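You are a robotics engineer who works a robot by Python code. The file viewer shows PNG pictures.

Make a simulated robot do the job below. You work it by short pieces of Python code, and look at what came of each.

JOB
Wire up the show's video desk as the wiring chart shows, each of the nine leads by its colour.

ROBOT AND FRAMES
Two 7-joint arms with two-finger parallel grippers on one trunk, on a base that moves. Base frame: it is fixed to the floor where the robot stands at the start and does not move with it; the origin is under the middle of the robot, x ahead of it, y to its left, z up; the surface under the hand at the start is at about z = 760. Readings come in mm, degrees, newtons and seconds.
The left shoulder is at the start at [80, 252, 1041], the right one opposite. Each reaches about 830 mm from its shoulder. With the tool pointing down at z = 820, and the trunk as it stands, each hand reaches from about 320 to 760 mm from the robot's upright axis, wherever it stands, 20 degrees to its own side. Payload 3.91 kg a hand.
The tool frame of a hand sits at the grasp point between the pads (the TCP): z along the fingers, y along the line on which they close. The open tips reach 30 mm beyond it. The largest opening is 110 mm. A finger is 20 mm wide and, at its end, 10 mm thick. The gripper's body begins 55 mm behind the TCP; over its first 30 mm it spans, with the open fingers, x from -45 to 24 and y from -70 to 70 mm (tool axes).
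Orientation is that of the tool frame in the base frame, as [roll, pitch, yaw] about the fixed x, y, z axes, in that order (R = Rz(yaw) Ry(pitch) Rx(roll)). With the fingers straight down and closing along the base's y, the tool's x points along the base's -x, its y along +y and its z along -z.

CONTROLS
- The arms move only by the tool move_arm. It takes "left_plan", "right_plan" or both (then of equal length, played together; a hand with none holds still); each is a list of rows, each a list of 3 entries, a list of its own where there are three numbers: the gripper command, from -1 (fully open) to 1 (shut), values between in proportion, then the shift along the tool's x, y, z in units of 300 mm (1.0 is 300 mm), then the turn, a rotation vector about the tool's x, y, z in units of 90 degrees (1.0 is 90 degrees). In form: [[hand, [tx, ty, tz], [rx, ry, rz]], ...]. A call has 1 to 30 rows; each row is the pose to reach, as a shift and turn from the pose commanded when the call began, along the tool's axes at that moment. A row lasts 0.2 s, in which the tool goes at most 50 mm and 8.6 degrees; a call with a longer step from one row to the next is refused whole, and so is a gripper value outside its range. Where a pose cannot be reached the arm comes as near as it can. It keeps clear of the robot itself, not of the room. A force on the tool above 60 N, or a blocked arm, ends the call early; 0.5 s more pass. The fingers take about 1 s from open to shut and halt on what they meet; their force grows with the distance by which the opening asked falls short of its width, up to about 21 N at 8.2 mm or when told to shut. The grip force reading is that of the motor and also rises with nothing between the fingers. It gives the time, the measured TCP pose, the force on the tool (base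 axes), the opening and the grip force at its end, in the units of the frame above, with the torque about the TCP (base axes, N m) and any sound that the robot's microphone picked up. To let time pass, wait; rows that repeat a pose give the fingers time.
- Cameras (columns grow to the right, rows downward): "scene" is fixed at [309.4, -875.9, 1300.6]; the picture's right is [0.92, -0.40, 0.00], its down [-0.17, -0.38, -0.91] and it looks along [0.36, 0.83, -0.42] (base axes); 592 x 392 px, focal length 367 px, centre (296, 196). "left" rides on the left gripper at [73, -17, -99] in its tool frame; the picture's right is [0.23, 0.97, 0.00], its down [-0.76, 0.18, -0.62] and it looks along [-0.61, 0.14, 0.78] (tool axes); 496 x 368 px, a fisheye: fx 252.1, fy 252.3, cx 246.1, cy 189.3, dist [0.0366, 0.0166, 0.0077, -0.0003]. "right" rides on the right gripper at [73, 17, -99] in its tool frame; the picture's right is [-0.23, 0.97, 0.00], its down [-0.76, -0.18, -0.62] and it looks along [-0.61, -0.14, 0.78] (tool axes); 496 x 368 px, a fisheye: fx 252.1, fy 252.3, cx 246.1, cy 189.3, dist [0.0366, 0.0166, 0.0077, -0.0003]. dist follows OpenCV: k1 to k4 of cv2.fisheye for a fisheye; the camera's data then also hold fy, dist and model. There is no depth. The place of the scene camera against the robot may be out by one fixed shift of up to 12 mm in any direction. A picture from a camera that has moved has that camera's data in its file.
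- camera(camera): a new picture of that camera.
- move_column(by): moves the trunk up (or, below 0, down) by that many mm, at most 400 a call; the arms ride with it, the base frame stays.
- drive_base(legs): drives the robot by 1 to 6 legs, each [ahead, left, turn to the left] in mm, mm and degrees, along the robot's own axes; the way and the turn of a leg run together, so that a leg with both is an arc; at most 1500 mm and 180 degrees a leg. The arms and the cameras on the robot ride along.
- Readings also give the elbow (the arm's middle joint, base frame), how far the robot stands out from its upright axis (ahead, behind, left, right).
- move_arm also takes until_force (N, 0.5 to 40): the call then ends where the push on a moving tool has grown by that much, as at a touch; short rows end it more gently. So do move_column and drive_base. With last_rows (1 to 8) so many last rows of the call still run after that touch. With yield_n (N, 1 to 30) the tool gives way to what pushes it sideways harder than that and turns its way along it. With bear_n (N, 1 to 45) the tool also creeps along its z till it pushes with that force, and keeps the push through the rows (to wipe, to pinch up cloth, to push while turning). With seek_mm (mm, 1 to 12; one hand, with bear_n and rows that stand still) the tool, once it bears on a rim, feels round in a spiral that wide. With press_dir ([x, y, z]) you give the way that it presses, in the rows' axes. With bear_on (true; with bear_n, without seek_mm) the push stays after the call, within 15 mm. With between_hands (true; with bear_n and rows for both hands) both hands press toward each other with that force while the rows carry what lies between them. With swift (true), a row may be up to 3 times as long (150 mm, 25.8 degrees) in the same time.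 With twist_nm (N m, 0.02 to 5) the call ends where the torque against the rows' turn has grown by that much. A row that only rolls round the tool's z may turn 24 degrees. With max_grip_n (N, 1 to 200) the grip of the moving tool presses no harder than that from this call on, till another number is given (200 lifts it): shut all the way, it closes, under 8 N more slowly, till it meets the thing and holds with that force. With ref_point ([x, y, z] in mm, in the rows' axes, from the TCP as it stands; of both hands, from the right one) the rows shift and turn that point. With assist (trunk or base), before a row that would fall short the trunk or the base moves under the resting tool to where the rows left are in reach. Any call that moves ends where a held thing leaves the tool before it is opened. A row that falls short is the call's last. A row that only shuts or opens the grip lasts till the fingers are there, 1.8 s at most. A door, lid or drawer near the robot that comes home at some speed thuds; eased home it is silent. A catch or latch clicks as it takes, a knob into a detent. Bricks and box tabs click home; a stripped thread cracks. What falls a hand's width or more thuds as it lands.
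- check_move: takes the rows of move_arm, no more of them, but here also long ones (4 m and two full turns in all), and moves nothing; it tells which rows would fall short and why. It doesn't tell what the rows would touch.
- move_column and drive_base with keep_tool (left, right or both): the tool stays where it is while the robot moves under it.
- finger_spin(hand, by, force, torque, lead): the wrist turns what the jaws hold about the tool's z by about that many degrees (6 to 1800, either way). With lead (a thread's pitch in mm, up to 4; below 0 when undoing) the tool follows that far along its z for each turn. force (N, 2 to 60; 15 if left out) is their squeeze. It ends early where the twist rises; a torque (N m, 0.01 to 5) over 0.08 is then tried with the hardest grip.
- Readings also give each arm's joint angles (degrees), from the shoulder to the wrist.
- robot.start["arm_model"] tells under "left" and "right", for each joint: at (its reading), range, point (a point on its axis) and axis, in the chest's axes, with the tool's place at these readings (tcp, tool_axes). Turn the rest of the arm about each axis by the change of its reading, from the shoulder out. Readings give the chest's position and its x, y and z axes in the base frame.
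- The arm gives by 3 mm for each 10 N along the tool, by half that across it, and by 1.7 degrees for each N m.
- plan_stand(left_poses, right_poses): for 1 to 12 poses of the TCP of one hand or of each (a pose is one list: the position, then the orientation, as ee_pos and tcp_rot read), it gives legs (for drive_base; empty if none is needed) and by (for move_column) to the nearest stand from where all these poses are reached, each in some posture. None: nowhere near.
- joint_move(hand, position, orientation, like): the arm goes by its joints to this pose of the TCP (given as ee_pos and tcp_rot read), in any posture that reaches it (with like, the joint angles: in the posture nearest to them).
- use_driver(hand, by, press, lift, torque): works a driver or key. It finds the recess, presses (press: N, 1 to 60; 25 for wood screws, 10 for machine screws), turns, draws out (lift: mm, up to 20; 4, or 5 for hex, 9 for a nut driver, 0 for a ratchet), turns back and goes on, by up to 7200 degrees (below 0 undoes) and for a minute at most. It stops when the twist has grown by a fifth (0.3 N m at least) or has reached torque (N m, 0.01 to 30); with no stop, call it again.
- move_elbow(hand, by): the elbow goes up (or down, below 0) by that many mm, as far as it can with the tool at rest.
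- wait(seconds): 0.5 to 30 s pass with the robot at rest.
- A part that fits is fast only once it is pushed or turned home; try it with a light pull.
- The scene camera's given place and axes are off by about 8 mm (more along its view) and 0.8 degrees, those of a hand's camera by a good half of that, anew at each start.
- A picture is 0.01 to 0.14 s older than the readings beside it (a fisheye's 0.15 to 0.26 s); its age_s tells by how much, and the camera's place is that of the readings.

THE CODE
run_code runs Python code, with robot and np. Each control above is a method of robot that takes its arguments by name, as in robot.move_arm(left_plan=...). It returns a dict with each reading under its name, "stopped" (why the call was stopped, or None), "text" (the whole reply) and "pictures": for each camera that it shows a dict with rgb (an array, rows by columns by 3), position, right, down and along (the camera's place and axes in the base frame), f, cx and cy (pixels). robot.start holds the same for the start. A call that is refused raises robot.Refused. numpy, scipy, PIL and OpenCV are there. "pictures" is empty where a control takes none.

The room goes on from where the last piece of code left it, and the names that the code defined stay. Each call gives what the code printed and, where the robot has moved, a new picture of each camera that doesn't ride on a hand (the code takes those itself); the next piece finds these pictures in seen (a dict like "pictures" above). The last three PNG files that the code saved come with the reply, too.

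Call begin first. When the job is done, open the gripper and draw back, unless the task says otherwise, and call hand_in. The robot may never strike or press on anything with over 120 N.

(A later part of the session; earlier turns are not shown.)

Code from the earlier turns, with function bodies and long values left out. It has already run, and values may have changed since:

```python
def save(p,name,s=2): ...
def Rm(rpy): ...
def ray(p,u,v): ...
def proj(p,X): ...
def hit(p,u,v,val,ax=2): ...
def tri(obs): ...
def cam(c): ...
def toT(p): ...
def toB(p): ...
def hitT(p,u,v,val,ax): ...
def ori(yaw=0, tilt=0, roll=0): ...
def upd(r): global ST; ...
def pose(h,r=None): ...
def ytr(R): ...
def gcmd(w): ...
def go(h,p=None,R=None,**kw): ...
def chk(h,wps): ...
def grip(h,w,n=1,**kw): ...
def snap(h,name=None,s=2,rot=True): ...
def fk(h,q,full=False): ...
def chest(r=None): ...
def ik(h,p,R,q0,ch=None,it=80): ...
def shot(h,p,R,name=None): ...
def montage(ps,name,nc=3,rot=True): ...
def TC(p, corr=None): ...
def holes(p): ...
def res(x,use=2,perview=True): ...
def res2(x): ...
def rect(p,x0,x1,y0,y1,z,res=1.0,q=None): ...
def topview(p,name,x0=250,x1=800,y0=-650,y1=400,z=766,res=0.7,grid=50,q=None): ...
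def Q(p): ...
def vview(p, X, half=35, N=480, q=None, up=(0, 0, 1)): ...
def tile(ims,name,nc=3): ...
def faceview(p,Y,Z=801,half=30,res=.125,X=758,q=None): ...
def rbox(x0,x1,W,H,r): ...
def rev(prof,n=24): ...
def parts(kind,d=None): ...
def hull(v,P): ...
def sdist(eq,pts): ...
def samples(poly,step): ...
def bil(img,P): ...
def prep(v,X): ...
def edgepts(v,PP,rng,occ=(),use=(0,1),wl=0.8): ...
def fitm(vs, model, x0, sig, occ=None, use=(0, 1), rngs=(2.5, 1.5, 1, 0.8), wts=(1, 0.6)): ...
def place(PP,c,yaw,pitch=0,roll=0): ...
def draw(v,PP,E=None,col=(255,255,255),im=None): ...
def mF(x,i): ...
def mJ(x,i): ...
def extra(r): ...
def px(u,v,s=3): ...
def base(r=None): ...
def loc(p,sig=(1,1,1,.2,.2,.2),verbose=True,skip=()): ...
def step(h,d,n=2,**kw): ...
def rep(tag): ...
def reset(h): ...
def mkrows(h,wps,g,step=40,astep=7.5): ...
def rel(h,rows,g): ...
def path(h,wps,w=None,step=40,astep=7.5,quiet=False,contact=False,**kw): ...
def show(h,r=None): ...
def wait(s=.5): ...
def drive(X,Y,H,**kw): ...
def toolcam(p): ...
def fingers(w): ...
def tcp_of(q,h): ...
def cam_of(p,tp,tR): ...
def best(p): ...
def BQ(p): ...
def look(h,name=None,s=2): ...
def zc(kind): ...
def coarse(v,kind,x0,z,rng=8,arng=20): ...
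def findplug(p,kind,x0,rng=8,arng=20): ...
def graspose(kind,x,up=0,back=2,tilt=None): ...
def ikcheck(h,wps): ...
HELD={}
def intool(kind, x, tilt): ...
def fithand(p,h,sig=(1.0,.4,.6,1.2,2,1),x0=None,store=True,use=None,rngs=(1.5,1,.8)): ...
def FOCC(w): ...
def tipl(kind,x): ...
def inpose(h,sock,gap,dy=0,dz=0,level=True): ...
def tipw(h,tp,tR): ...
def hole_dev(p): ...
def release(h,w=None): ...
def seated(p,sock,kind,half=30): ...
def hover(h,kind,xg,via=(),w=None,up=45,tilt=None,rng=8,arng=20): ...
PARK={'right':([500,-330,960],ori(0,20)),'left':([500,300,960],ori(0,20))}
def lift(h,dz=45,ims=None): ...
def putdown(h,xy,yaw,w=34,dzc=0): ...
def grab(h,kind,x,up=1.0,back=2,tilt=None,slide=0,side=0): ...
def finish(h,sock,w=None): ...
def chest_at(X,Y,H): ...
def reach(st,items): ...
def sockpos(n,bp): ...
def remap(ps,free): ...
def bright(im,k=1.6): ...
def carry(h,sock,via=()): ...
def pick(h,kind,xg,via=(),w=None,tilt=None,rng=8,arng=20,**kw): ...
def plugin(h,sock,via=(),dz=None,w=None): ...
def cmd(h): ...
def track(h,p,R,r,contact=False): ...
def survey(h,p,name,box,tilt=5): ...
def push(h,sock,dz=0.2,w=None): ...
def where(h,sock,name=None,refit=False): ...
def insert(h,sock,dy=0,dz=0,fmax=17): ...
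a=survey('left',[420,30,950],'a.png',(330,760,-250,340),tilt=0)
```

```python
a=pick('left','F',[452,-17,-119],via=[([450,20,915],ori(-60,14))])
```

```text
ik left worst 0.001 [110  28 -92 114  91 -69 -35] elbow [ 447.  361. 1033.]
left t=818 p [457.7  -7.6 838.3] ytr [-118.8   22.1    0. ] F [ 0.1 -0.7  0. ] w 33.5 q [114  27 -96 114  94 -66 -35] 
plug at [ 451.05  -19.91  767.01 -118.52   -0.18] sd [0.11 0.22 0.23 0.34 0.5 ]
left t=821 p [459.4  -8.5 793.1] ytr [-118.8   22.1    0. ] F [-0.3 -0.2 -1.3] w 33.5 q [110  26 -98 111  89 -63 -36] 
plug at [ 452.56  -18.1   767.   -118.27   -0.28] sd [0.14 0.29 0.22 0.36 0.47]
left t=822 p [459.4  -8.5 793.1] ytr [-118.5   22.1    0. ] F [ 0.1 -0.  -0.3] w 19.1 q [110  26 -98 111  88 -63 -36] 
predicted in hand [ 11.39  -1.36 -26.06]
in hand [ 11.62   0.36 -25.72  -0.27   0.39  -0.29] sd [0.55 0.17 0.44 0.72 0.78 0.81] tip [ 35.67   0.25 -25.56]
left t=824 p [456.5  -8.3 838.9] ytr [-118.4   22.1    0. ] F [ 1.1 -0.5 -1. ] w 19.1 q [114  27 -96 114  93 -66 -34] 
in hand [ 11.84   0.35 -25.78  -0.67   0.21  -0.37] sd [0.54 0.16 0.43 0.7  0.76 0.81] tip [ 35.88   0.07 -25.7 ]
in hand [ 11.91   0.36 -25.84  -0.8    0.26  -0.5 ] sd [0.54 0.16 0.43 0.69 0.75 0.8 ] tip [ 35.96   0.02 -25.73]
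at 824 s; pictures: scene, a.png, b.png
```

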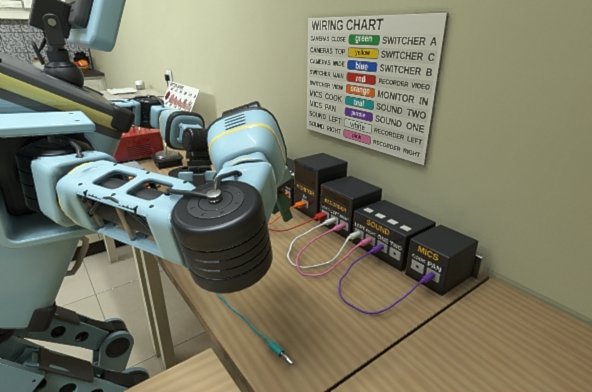

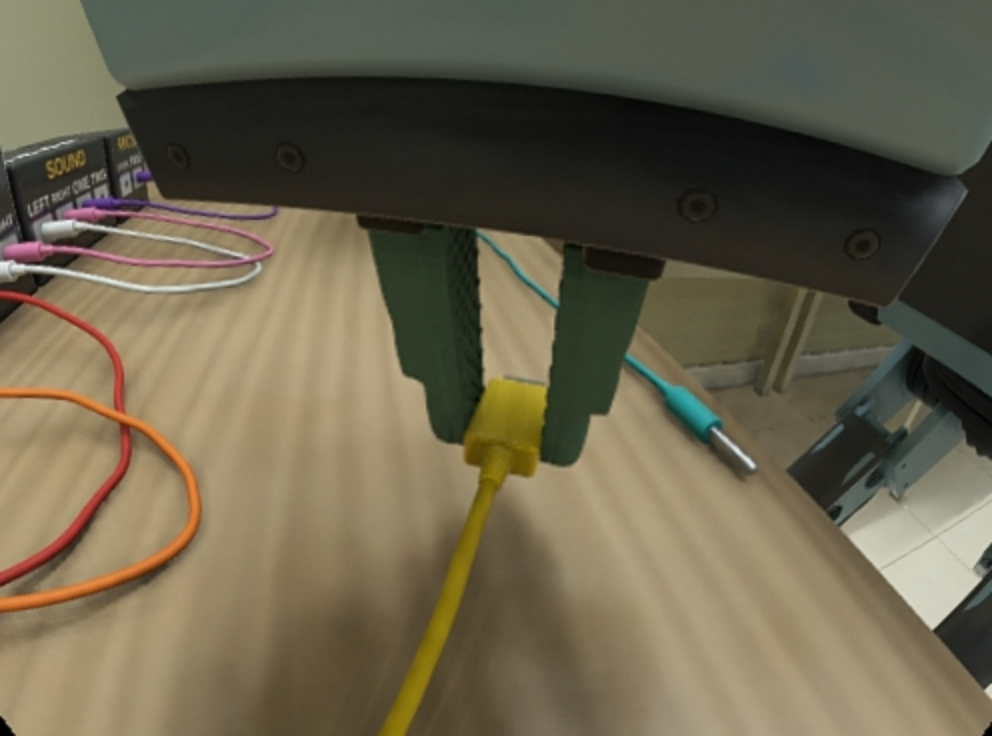

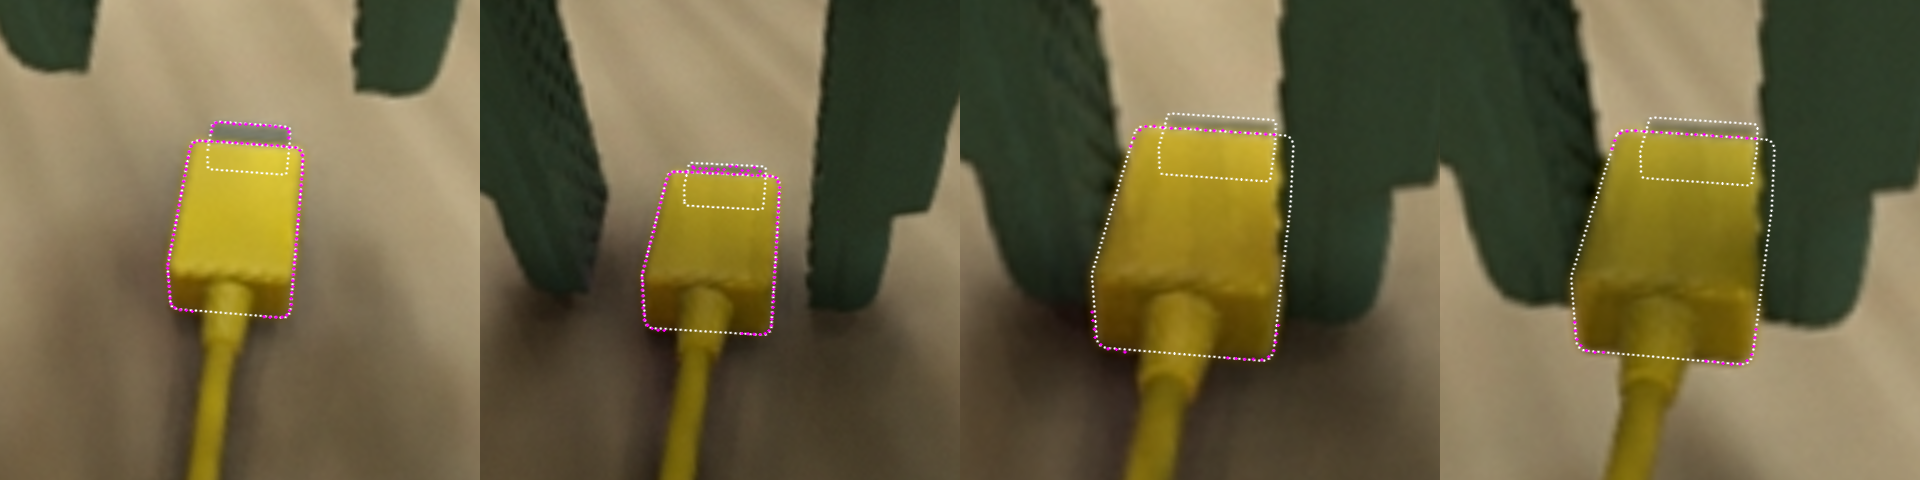

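```python
a=carry('left','C',via=[([510,25,858],ori(-80,22)),([585,60,865],ori(-38,22)),([655,82,860],ori(-8,22))]); tile([a['im']],'b.png',1)
```

```text
ik left worst 0.000 [115  23 -96  83  65 -72  66] elbow [ 459.  334. 1052.]
left t=830 p [702.2  84.8 826.1] ytr [ 0.6 21.8  0.4] F [ 0.4 -0.3  0.3] w 19.1 q [114  22 -96  83  65 -72  66] 
in hand [ 11.75   0.42 -25.72  -0.77   0.74  -0.02] sd [0.43 0.14 0.34 0.61 0.69 0.8 ] tip [ 35.79   0.1  -25.4 ]
no sockets seen
at 830 s; pictures: scene, a.png, b.png
```

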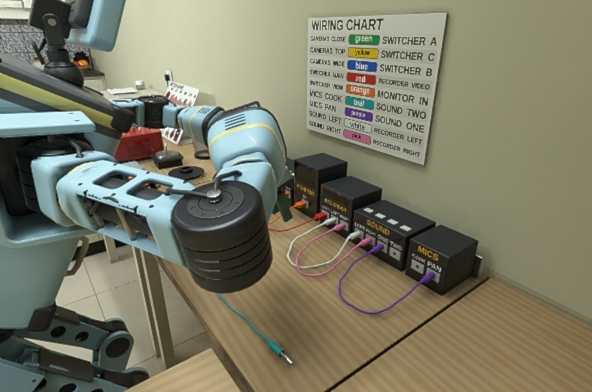

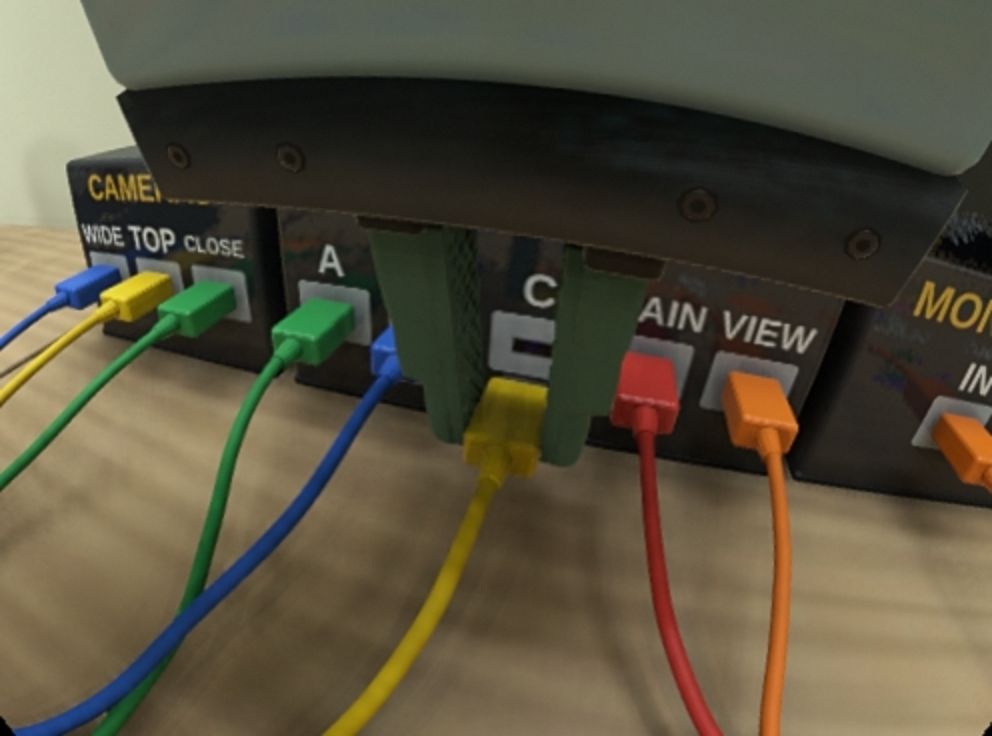

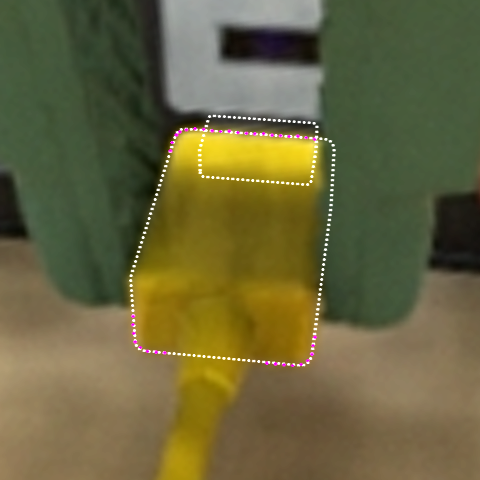

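```python
push('left','C',dz=0.4,w=26)
```

```text
tip-socket read [-4.2 -0.2  0.1] cmd [-4.1  0.1  0.4] F [ 0.  -0.1 -0.5] w 19.1
tip-socket read [1.9 1.2 0.2] cmd [2.  0.3 0.4] F [-2.3  0.1 -1.1] w 19.1
tip-socket read [3.4 1.1 0.5] cmd [4.  0.3 0.4] F [-3.9  0.3 -0.1] w 19.1
tip-socket read [ 3.3  1.4 -0.2] cmd [6.  0.3 0.4] F [-5.4  1.2 -0.2] w 19.1
tip-socket read [4.1 0.7 0.4] cmd [8.  0.3 0.4] F [-7.7  1.1 -0.3] w 19.1
tip-socket read [5.8 0.2 0.6] cmd [10.   0.3  0.4] F [-10.7   1.8   0.4] w 19.0
   >> heard: snap
tip-socket read [ 8.8 -0.1 -0. ] cmd [12.   0.3  0.4] F [-8.8  1.2 -0.6] w 19.0
tip-socket read [ 9.6 -0.1 -0.1] cmd [14.   0.3  0.4] F [-11.3   1.6   0.3] w 19.0
tip-socket read [9.4 0.1 0.2] cmd [16.   0.3  0.4] F [-15.7   2.    0.7] w 19.0
tip-socket read [ 9.6 -0.7 -0.2] cmd [18.   0.3  0.4] F [-21.2   3.    0.9] w 19.0
in hand [ 11.22   0.36 -25.7   -0.75   1.77  -0.32] sd [0.54 0.17 0.44 0.7  0.8  0.81] tip [ 35.26   0.04 -24.96]
tip-socket read [ 9.6 -0.7 -0.2] cmd [18.   0.3  0.4] F [-21.9   3.2   1.1] w 19.0
seated
left t=844 p [733.4  85.1 827. ] ytr [ 0.6 20.6  0.1] F [-6.3  0.3 -2.5] w 19.0 q [114  19 -94  72  68 -71  59] 
left t=848 p [709.   86.7 877.7] ytr [ 1.  21.1 -0.2] F [ 0.5 -0.4  0.2] w 25.8 q [117  23 -91  82  69 -77  63] 
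no sockets seen
C gap -1.3 [ 0.42  0.15 -0.79 -0.55 -2.01] sd 0.38
at 848 s; pictures: scene, a.png, b.png
```

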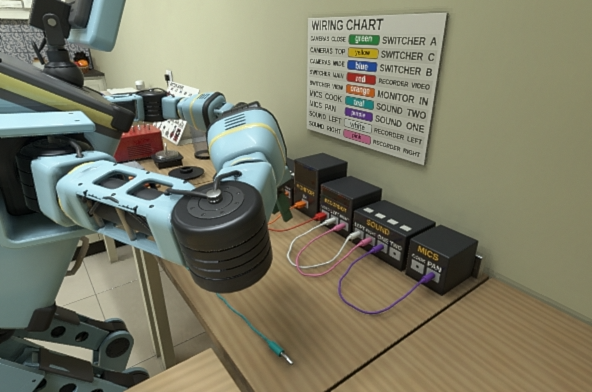

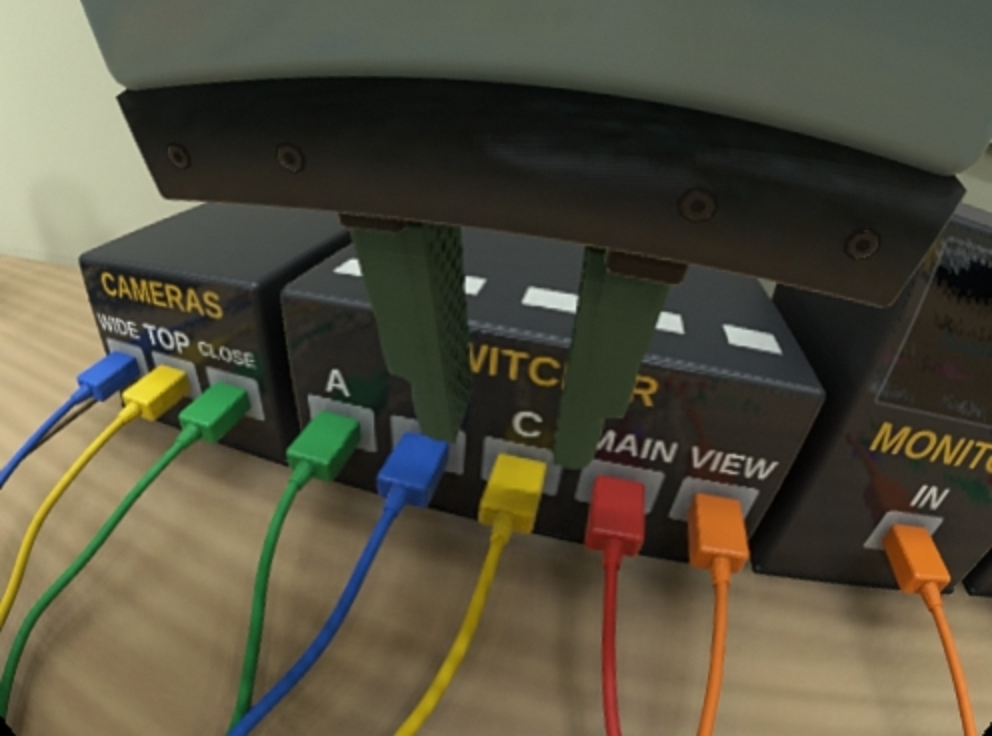

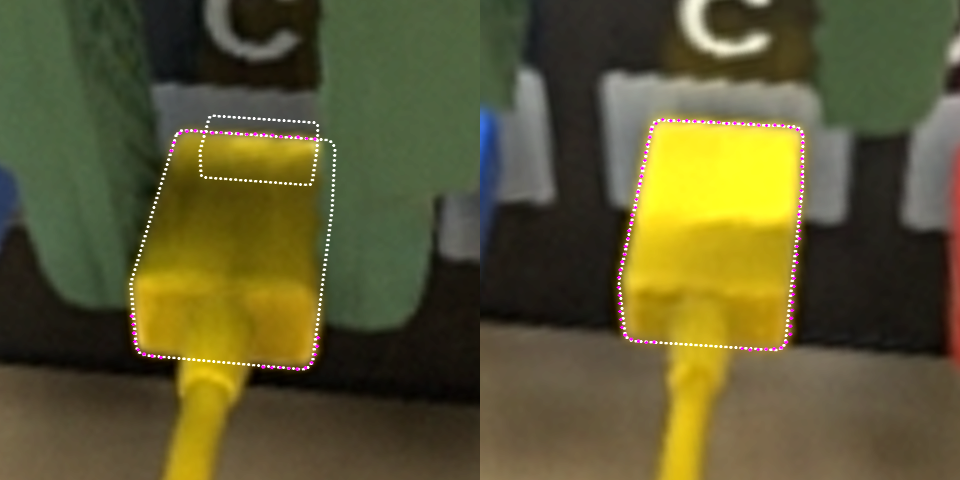

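```python
path('left',[([640,120,920],ori(0,20)),PARK['left']])
a=pick('right','J',[385,-492,-85],via=[([450,-450,910],ori(-45,18))],rng=10)
```

```text
left t=851 p [499.6 301.9 960.3] ytr [-0.1 20.2  0. ] F [ 0.4 -0.2  0.6] w 25.8 q [123  76 -83 134  80 -86  59] 
ik right worst 0.000 [101  94 -89 137  62 -90 131] elbow [ 146. -604. 1090.]
right t=854 p [ 381.2 -479.2  838.8] ytr [-84.8  20.1   0.1] F [ 0.1 -0.8 -0.3] w 27.8 q [ 96  94 -84 138  62 -90 132] 
plug at [ 382.71 -492.72  768.23  -84.5     0.22] sd [0.08 0.32 0.24 0.47 0.67]
right t=857 p [ 382.3 -480.6  794.5] ytr [-84.4  20.1   0. ] F [-0.3  0.2  0.2] w 27.8 q [ 91  92 -88 135  56 -84 134] 
plug at [ 383.98 -493.7   768.24  -83.46    0.17] sd [0.09 0.45 0.24 0.5  0.64]
right t=858 p [ 382.2 -480.8  794.6] ytr [-84.4  20.1   0. ] F [ 0.  -0.2  0. ] w 12.7 q [ 91  92 -88 135  56 -84 134] 
predicted in hand [ 13.16   0.08 -25.53]
in hand [ 12.94  -0.03 -25.53  -0.04   0.31  -0.  ] sd [0.66 0.24 0.47 0.93 1.59 1.  ] tip [ 57.44  -0.06 -25.28]
right t=860 p [ 380.2 -481.2  838.8] ytr [-84.4  20.1   0. ] F [0.3 0.2 0. ] w 12.7 q [ 94  95 -82 138  62 -89 131] 
in hand [ 13.04   0.31 -25.51   0.23   1.07   0.  ] sd [0.61 0.19 0.47 0.78 1.29 1.  ] tip [ 57.54   0.49 -24.69]
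in hand [ 13.03   0.44 -25.51   0.4    1.59   0.  ] sd [0.58 0.16 0.47 0.69 1.13 1.  ] tip [ 57.52   0.75 -24.27]
at 861 s; pictures: scene, a.png, b.png
```

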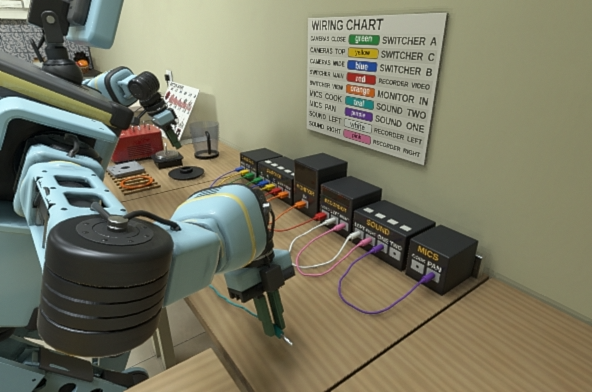

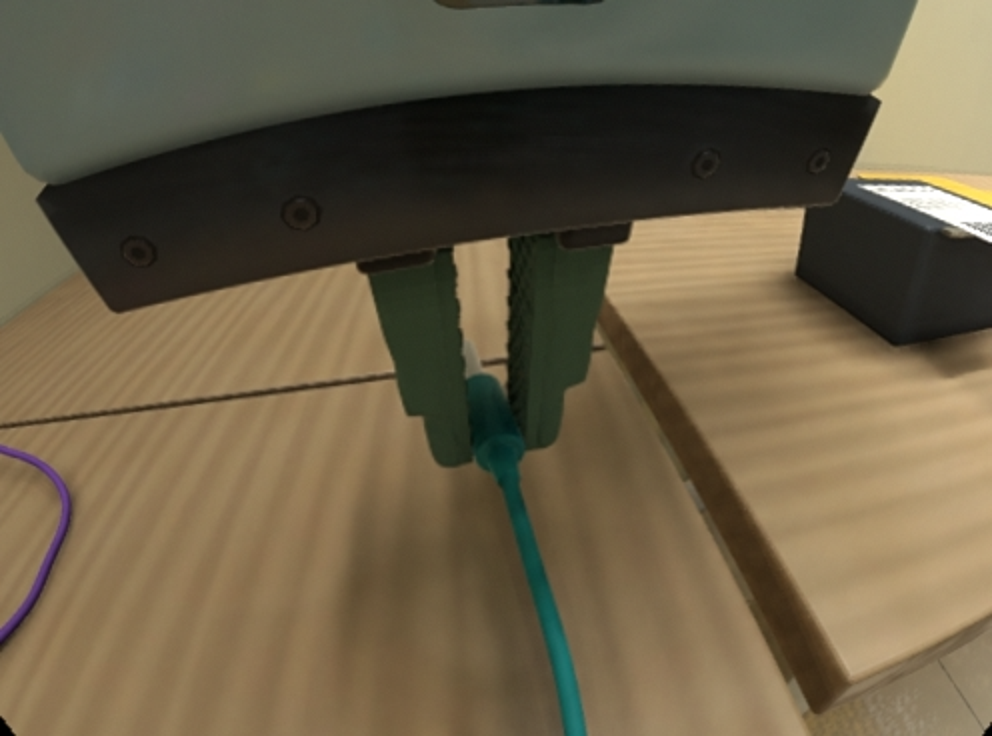

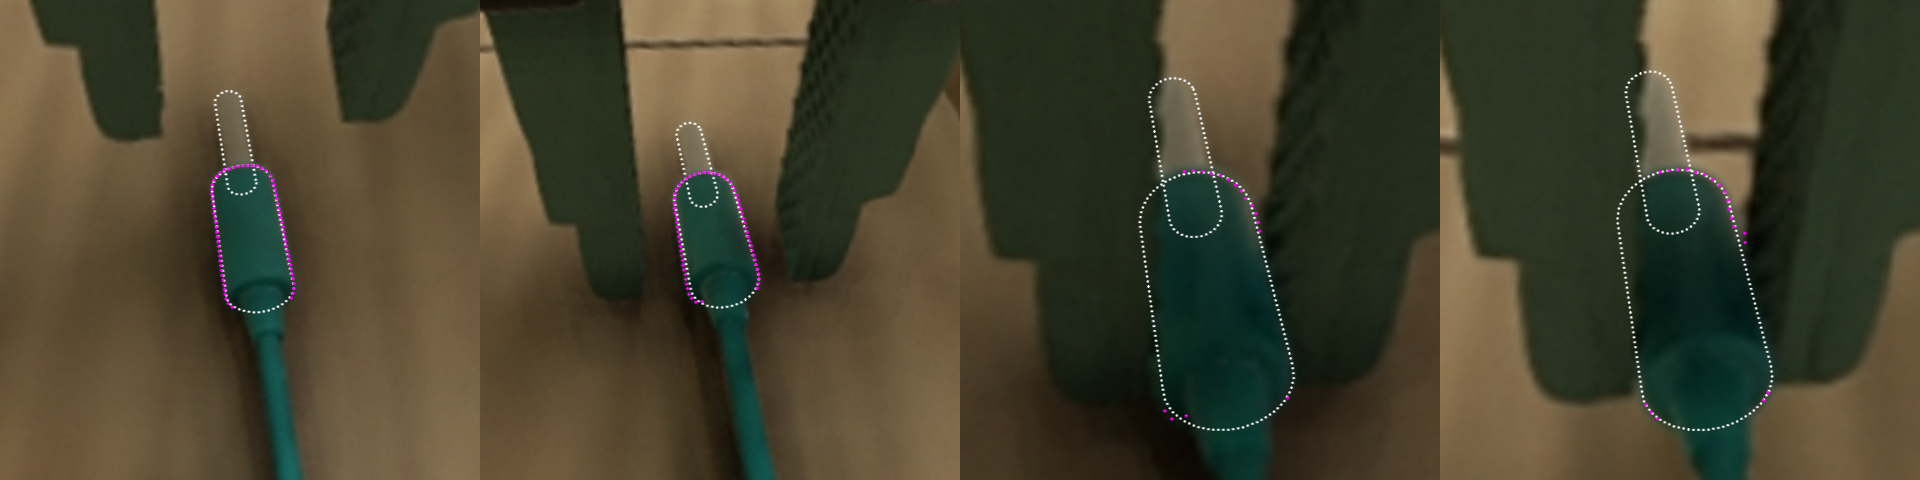

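```python
HELD['right']['x']=np.array([12.8,.45,-25.6,0,.3,0])
a=carry('right','COOK',via=[([460,-520,860],ori(-65,20)),([560,-520,890],ori(-30,20)),([640,-510,875],ori(-8,20))]); tile([a['im']],'b.png',1)
```

```text
ik right worst 0.000 [100  64 -75  80  77 -66  16] elbow [ 301. -558. 1039.]
right t=865 p [ 668.5 -511.5  826.1] ytr [ 0.  19.6  0. ] F [-0.3  0.1  0.3] w 12.7 q [ 98  64 -72  80  76 -66  15] 
in hand [ 13.28   0.41 -25.16  -0.38   0.98   0.  ] sd [0.54 0.19 0.37 0.56 1.14 1.  ] tip [ 57.78   0.12 -24.4 ]
loc ['TWO'] rms 0.00 dcam [ 0.4  -0.25 -0.15  0.03  0.06 -0.02] tool true-read [-0.18  0.6  -0.14]
at 865 s; pictures: scene, a.png, b.png
```

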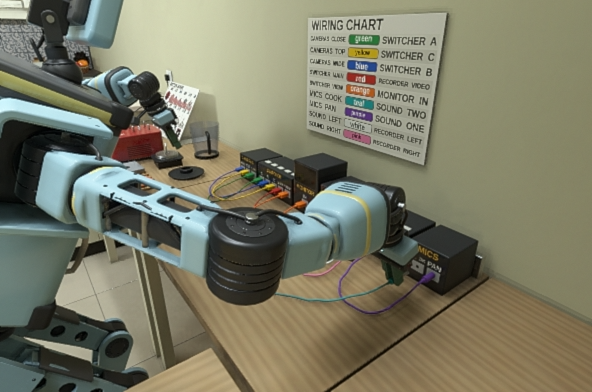

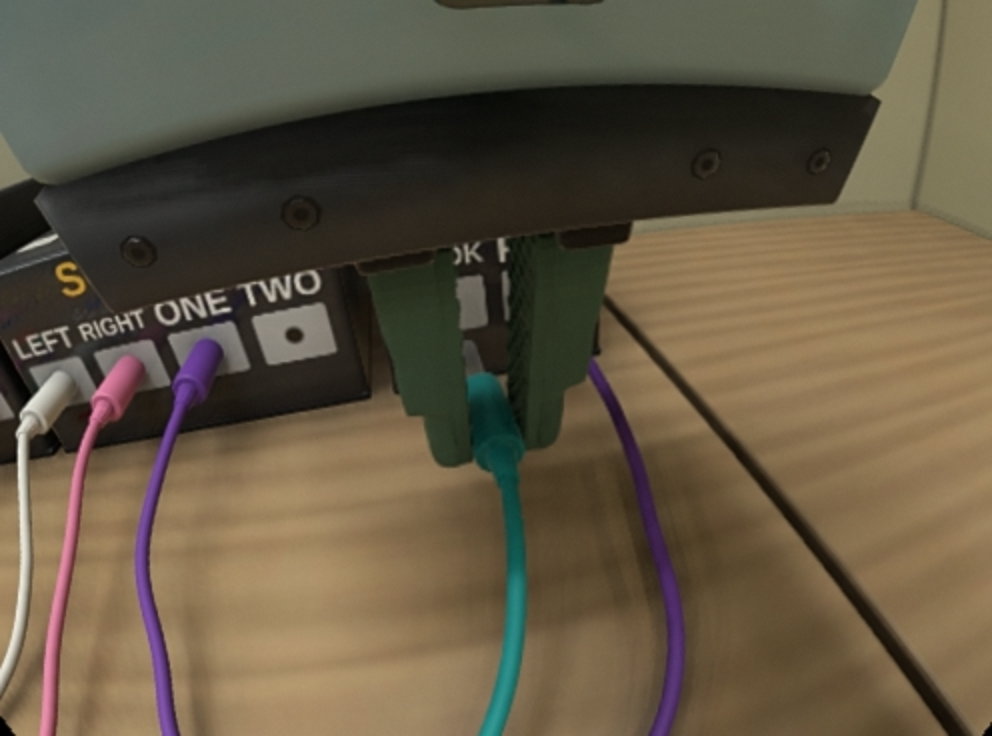

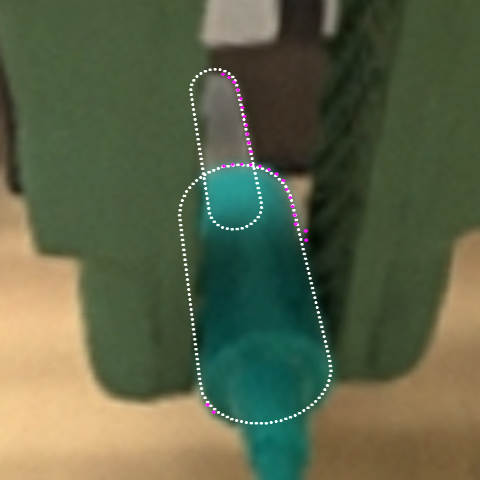

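```python
HELD['right']['x']=np.array([13.1,.45,-25.3,-.3,.6,0])
push('right','COOK',dz=0,w=22)
```

```text
tip-socket read [-2.8 -0.7  0.9] cmd [-3.9  0.1  0. ] F [-0.2  0.1 -1. ] w 12.7
tip-socket read [ 3.1 -0.5  0.2] cmd [ 2.   0.4 -0. ] F [-0.2  0.1  0.1] w 12.7
tip-socket read [ 5.9  0.4 -0.8] cmd [ 6.   0.4 -0. ] F [-1.4 -0.5 -2.2] w 12.7
tip-socket read [ 8.8 -0.6  0.1] cmd [10.   0.4 -0. ] F [-1.7 -0.4 -2.6] w 12.7
tip-socket read [12.4 -0.3 -0.3] cmd [14.   0.4 -0. ] F [-3.2 -0.5 -2.5] w 12.7
tip-socket read [17.8 -1.1 -1.8] cmd [18.   0.4 -0. ] F [-3.5  0.6 -2.2] w 12.7
tip-socket read [19.1 -0.2 -1.2] cmd [22.   0.4 -0. ] F [-6.9 -0.3 -1.6] w 12.7
tip-socket read [21.8  0.8 -1.5] cmd [26.   0.4 -0. ] F [-11.5   1.6  -1.6] w 12.7
tip-socket read [23.3  0.6 -1.3] cmd [28.   0.4 -0. ] F [-16.    1.5  -0.6] w 12.7
tip-socket read [25.8  0.1 -2.4] cmd [30.   0.4 -0. ] F [-11.9   0.8  -1.6] w 12.7
tip-socket read [28.4  0.9 -1.3] cmd [32.   0.4 -0. ] F [-11.1   0.8  -1.8] w 12.7
tip-socket read [30.3  0.3 -0.9] cmd [34.   0.4 -0. ] F [-12.    1.5  -1. ] w 12.7
   >> heard: snap
tip-socket read [31.7  0.1 -1.3] cmd [36.   0.4 -0. ] F [-11.9   1.5  -0.3] w 12.7
tip-socket read [32.4  0.1 -1.8] cmd [38.   0.4 -0. ] F [-17.    2.7   0.3] w 12.7
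tip-socket read [32.6  0.2 -1.6] cmd [40.   0.4 -0. ] F [-23.    2.8   0.7] w 12.7
in hand [ 12.55   0.23 -25.14  -0.86   2.91   0.01] sd [0.65 0.21 0.47 0.89 1.55 1.  ] tip [ 56.99  -0.44 -22.88]
tip-socket read [32.6  0.2 -1.6] cmd [40.   0.4 -0. ] F [-23.3   2.8   0.2] w 12.7
seated
right t=888 p [ 733.9 -509.8  826.2] ytr [ 0.5 18.9  0.1] F [-5.9  0.6 -2.5] w 12.7 q [102  50 -72  57  77 -68   5] 
right t=892 p [ 711.3 -510.6  878. ] ytr [ 0.5 19.1 -0.2] F [0.6 0.1 1.1] w 21.9 q [105  57 -71  68  76 -74  10] 
loc ['TWO'] rms 0.00 dcam [ 0.91 -0.08 -0.29  0.02  0.12  0.02] tool true-read [-0.07  1.2   0.13]
COOK gap -1.5 [ 0.76  0.13 -0.1   0.42 -0.74] sd 0.41
at 893 s; pictures: scene, a.png, b.png
```

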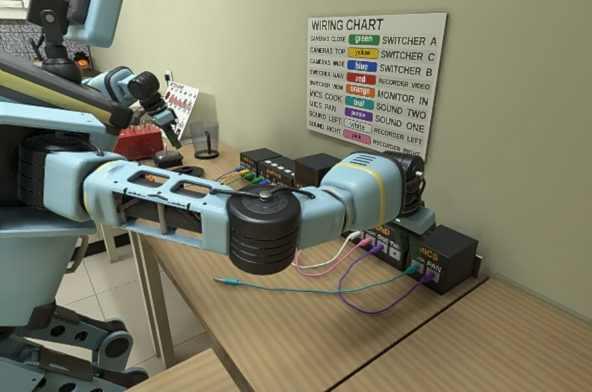

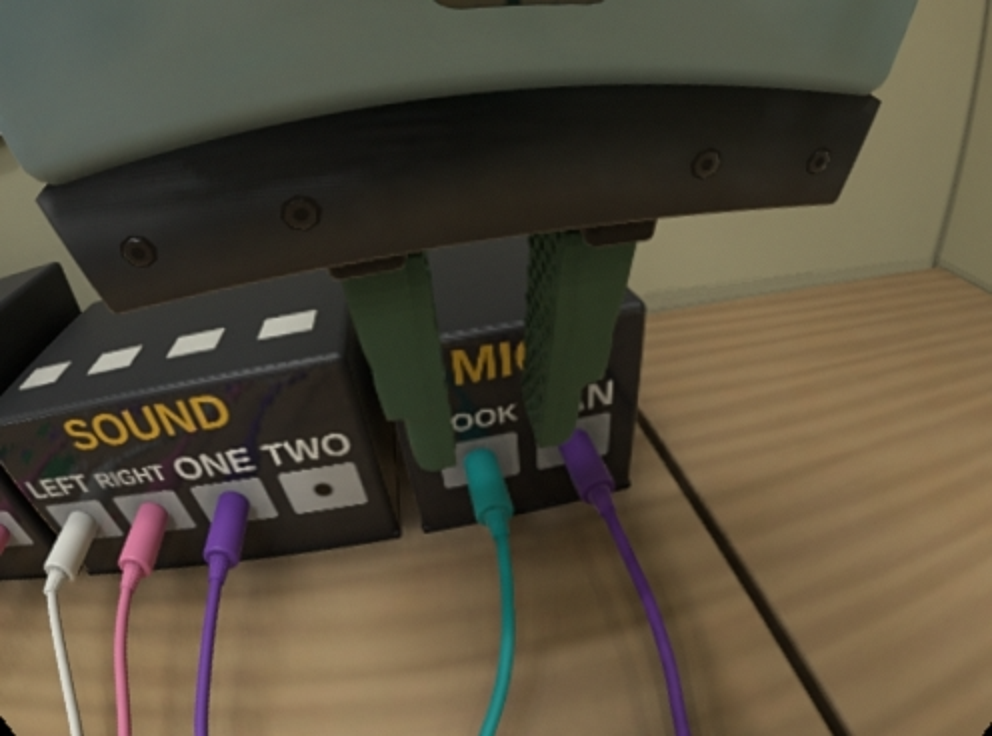

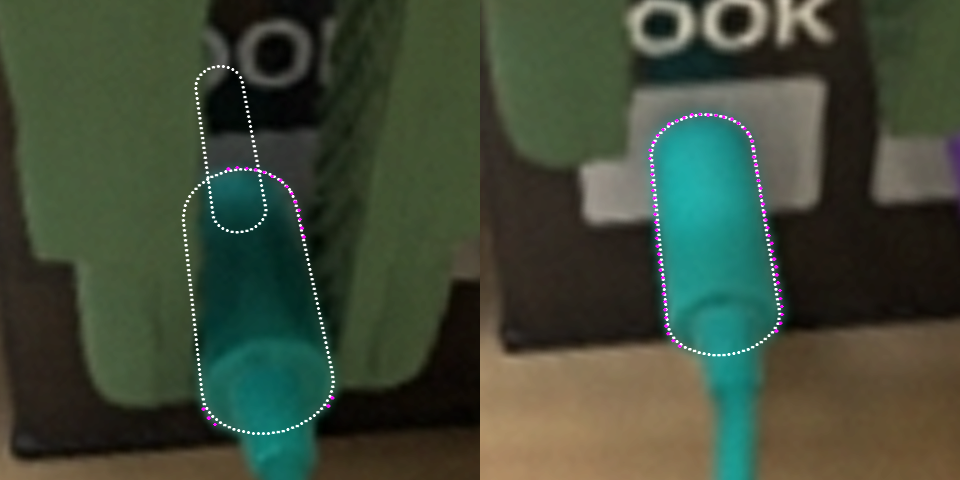

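```python
go('right',[640,-480,920],ori(0,20))
b=survey('right',[410,-280,950],'b.png',(320,720,-560,-40),tilt=-3)
```

```text
right t=894 p [ 638.7 -480.3  921.6] ytr [-0.1 19.7  0. ] F [-0.5  0.3  0.3] w 21.9 q [104  69 -68  93  77 -79  23] 
right t=897 p [ 412.5 -279.2  948.9] ytr [-0.1 -2.9  0. ] F [ 0.8 -0.1 -0.5] w 110.1 q [ 111   65  -69  138  100 -102   74]
at 898 s; pictures: scene, b.png
```

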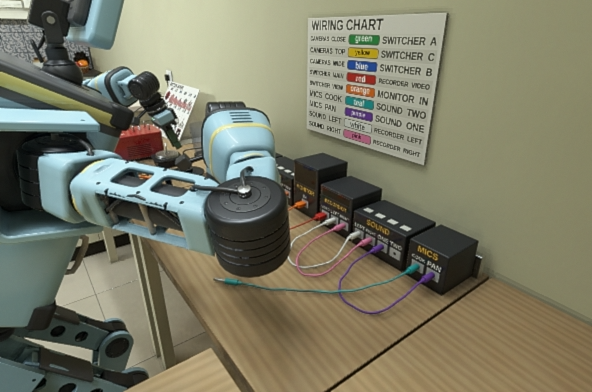

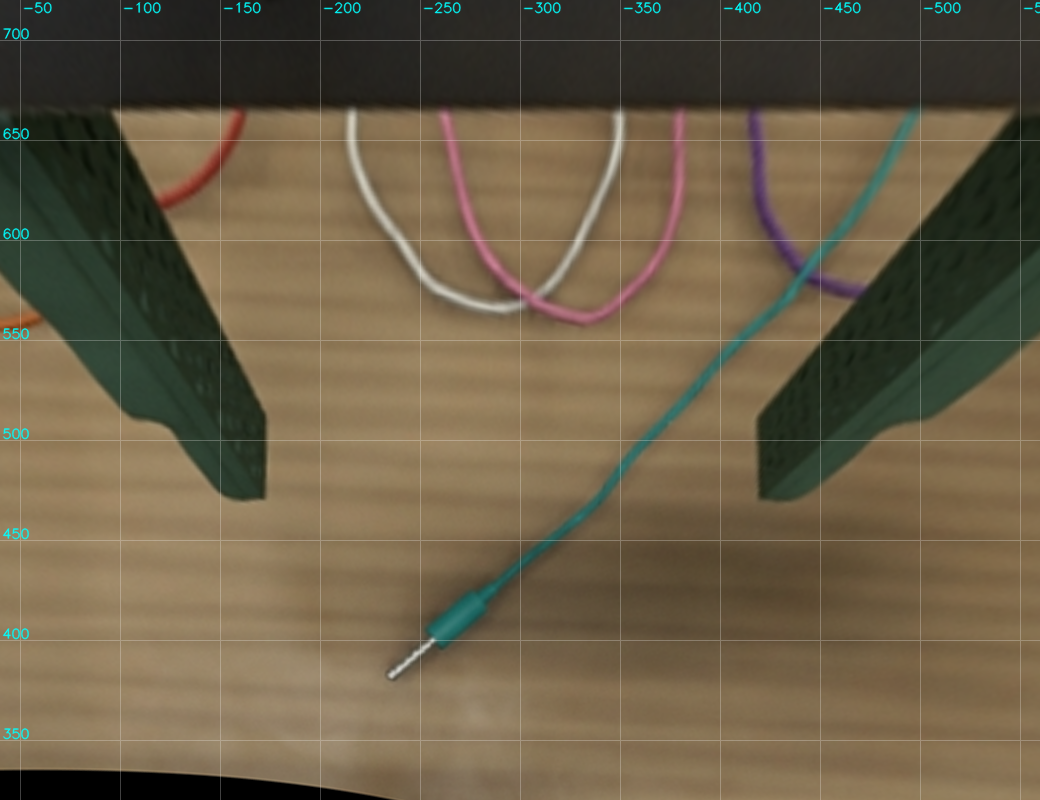

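```python
a=pick('right','J',[410,-268,131],via=[([440,-280,915],ori(65,10))])
```

```text
ik right worst 0.000 [ 93  69 -73 128  96 -83 -75] elbow [ 273. -571. 1031.]
right t=902 p [ 417.9 -278.3  835.4] ytr [131.   20.    0.1] F [ 0.7  0.  -0.5] w 28.4 q [ 91  69 -73 128  95 -83 -75] 
plug at [ 407.03 -267.79  768.18  130.89    0.18] sd [0.19 0.25 0.24 0.39 0.65]
right t=905 p [ 414.4 -274.6  792.4] ytr [130.9  20.    0.1] F [0.8 0.  1.2] w 28.4 q [ 88  68 -77 126  90 -78 -76] 
plug at [ 406.84 -267.41  768.23  130.66    0.27] sd [0.27 0.36 0.24 0.41 0.65]
right t=906 p [ 414.8 -274.9  792.7] ytr [130.8  20.    0. ] F [-0.2  0.1  0. ] w 12.5 q [ 88  68 -77 126  90 -78 -76] 
predicted in hand [ 11.72   0.72 -24.12]
in hand [ 12.07   0.2  -24.06   0.52  -0.31   0.02] sd [0.72 0.24 0.47 1.04 1.77 1.  ] tip [ 56.57   0.6  -24.3 ]
right t=908 p [ 415.  -276.1  839.2] ytr [130.9  20.    0.1] F [-0.4 -0.  -0.3] w 12.5 q [ 92  69 -73 129  95 -83 -74] 
in hand [ 11.74   0.46 -24.11   0.34   1.19   0.01] sd [0.61 0.18 0.47 0.76 1.28 1.  ] tip [ 56.23   0.72 -23.19]
in hand [ 11.56   0.53 -24.1    0.17   1.84   0.03] sd [0.6  0.16 0.47 0.7  1.26 1.  ] tip [ 56.04   0.66 -22.68]
at 908 s; pictures: scene, a.png, b.png
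```

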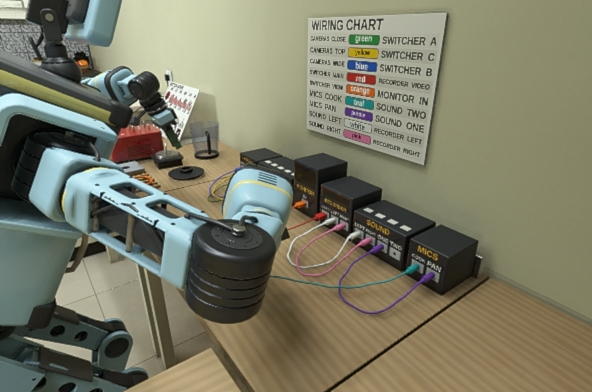

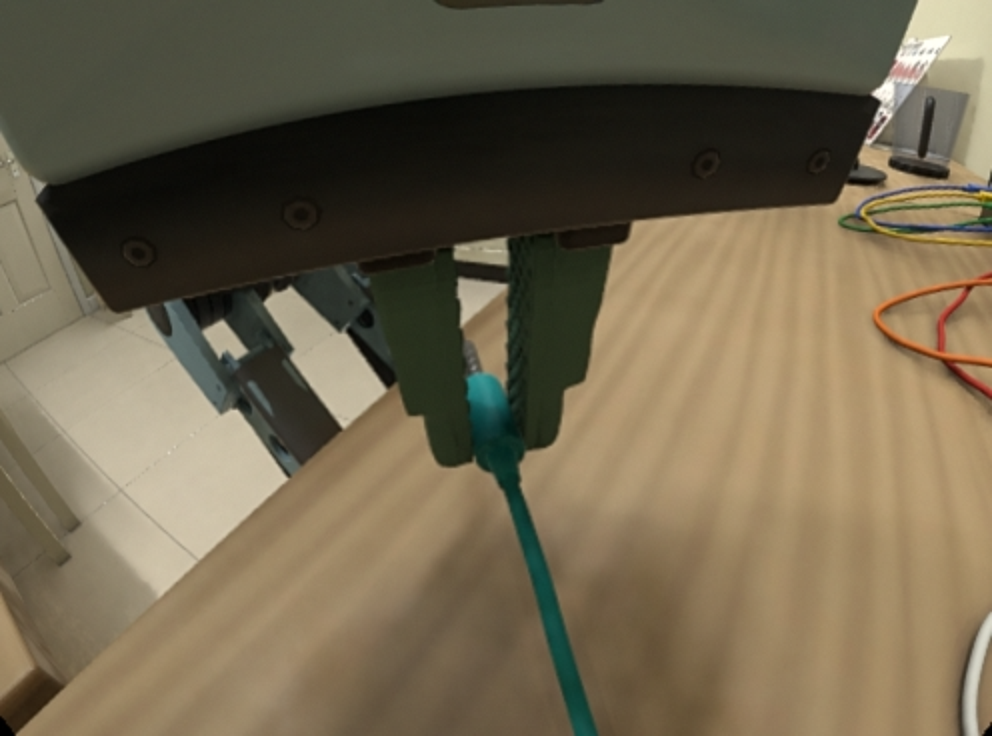

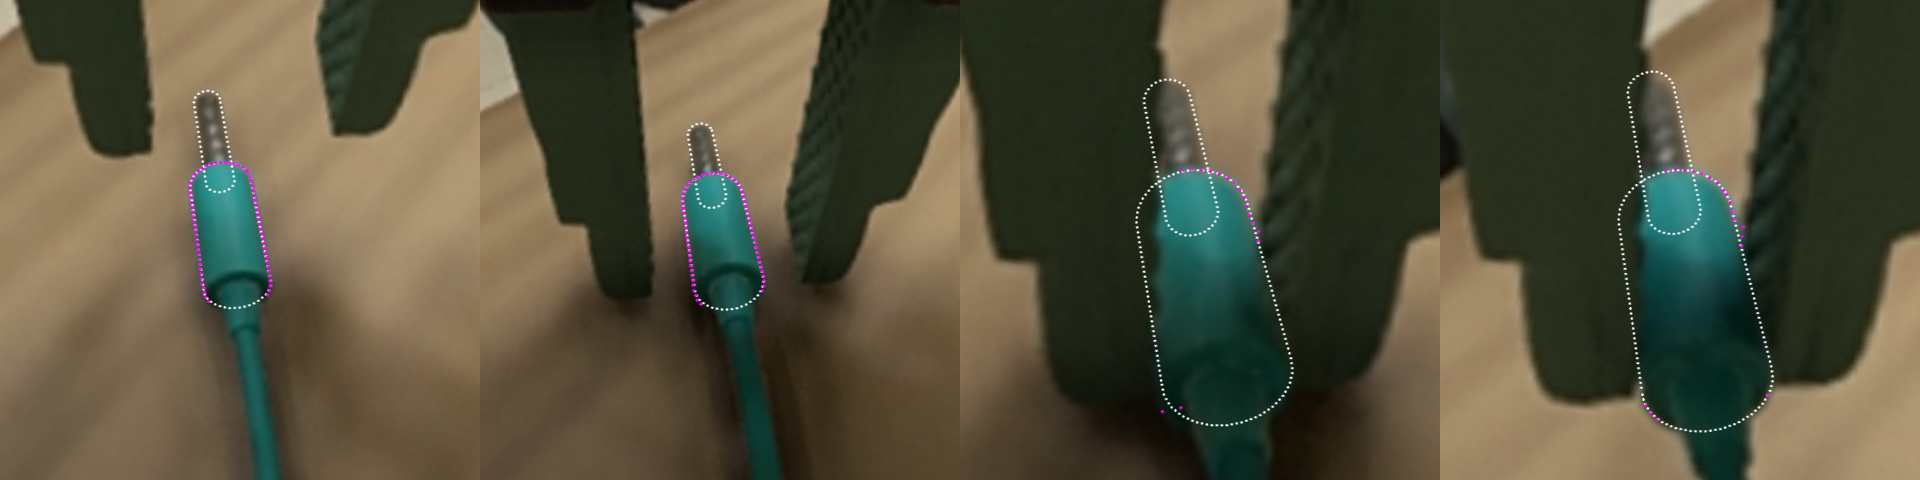

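```python
HELD['right']['x']=np.array([11.7,.5,-24.15,0.2,.4,0])
a=carry('right','TWO',via=[([470,-320,860],ori(90,20)),([555,-380,870],ori(45,20)),([630,-430,865],ori(10,20))]); tile([a['im']],'b.png',1)
```

```text
ik right worst 0.000 [ 95  61 -70  87  70 -69  27] elbow [ 315. -545. 1026.]
right t=914 p [ 668.9 -443.8  825.9] ytr [-0.3 19.7  0. ] F [-0.3 -1.5 -0.1] w 12.5 q [ 96  61 -71  87  70 -69  27] 
in hand [ 11.68   0.51 -24.09   0.1    0.87  -0.01] sd [0.51 0.18 0.37 0.53 1.06 1.  ] tip [ 56.18   0.59 -23.42]
no sockets seen
at 915 s; pictures: scene, a.png, b.png
```

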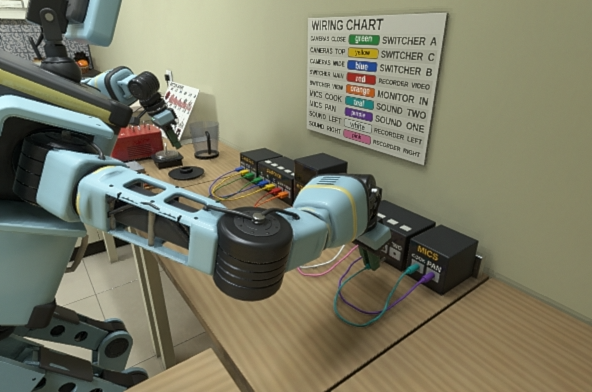

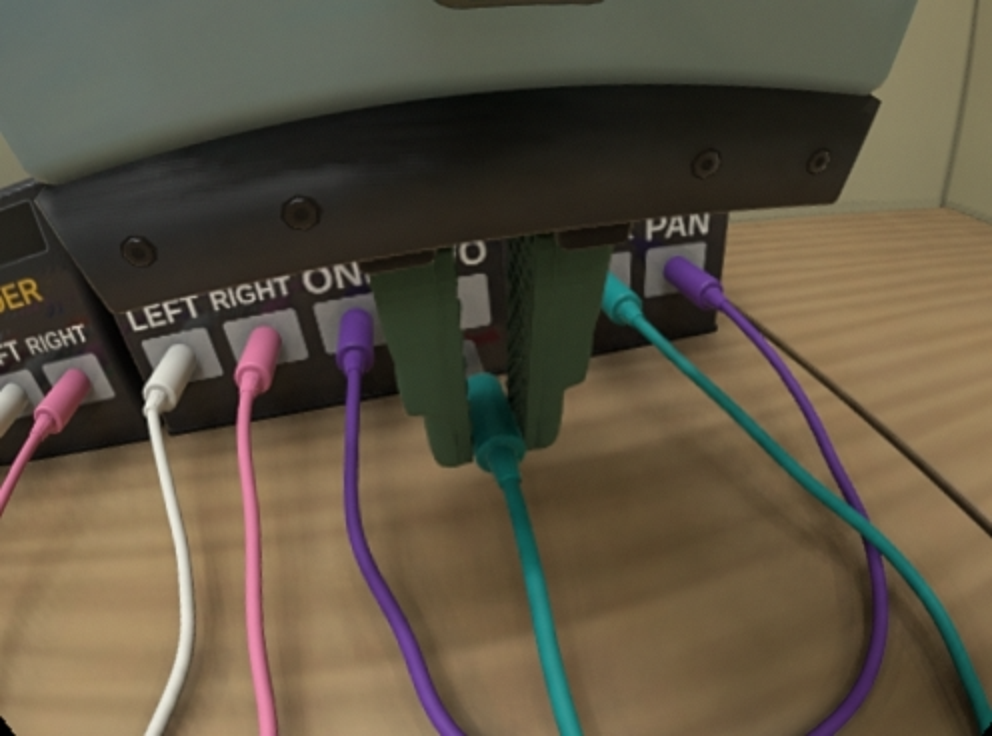

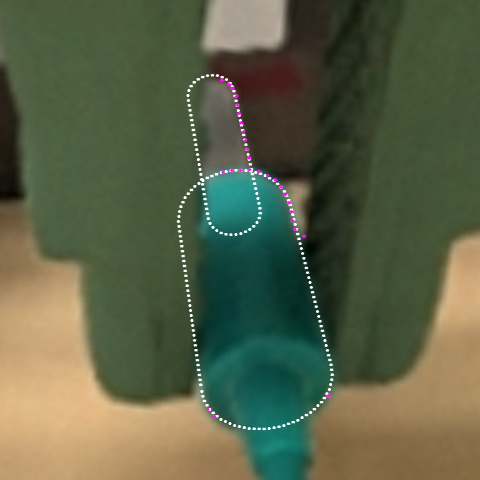

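```python
HELD['right']['x'][4]=0.6
push('right','TWO',dz=-0.2,w=22)
```

```text
tip-socket read [-3.2  0.6  0.3] cmd [-3.9  0.4  0.1] F [ 0.2 -0.3 -0. ] w 12.5
tip-socket read [ 2.3  0.6 -0. ] cmd [ 2.   0.4 -0.2] F [-0.3  0.1 -0.3] w 12.5
tip-socket read [5.1 0.3 0.1] cmd [ 4.   0.4 -0.2] F [-0.1 -0.1 -0.1] w 12.5
tip-socket read [ 8.7  0.7 -0.9] cmd [ 8.   0.4 -0.2] F [-1.1 -1.3  0.2] w 12.5
tip-socket read [11.2  0.2 -0.1] cmd [12.   0.4 -0.2] F [-1.9 -0.7  0.2] w 12.5
tip-socket read [15.6 -0.4 -0.4] cmd [16.   0.4 -0.2] F [-2.9 -1.1 -0.2] w 12.5
tip-socket read [18.4 -0.4 -0.9] cmd [20.   0.4 -0.2] F [-3.9 -0.9  0.2] w 12.5
tip-socket read [19.3  0.1 -1.5] cmd [24.   0.4 -0.2] F [-10.4  -0.3   0.6] w 12.5
tip-socket read [23.6 -0.2 -0.5] cmd [26.   0.4 -0.2] F [-9.2 -1.2  0.3] w 12.5
tip-socket read [24.7  0.6 -0.6] cmd [28.   0.4 -0.2] F [-8.5  0.1  0.3] w 12.5
tip-socket read [26.7 -0.7 -1.2] cmd [30.   0.4 -0.2] F [-9.   0.3  0.3] w 12.5
   >> heard: snap
tip-socket read [29.   1.1 -0.8] cmd [32.   0.4 -0.2] F [-9.1  0.4  0.1] w 12.5
tip-socket read [31.4  0.5 -0.2] cmd [34.   0.4 -0.2] F [-9.1 -1.2  0.2] w 12.5
tip-socket read [31.3  0.9 -1.2] cmd [36.   0.4 -0.2] F [-14.4  -1.1   1.4] w 12.5
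tip-socket read [30.8 -0.2 -1. ] cmd [38.   0.4 -0.2] F [-19.9   0.    1.9] w 12.5
in hand [ 10.86   0.37 -24.12  -0.42   2.59   0.  ] sd [0.62 0.2  0.47 0.83 1.47 1.  ] tip [ 55.31   0.04 -22.11]
tip-socket read [30.8 -0.2 -1. ] cmd [38.   0.4 -0.2] F [-20.    0.3   2.2] w 12.5
seated
right t=936 p [ 734.5 -443.3  826.5] ytr [ 0.1 18.9 -0.2] F [-7.5 -0.3  1.3] w 12.5 q [ 99  48 -70  66  70 -70  17] 
right t=940 p [ 711.7 -443.1  875.4] ytr [ 0.1 19.2  0.1] F [ 0.7  0.  -1.5] w 21.6 q [102  54 -67  76  71 -76  20] 
no sockets seen
TWO gap -0.1 [ 0.14  0.15 -0.23  0.12  0.21] sd 0.42
at 940 s; pictures: scene, a.png, b.png
```

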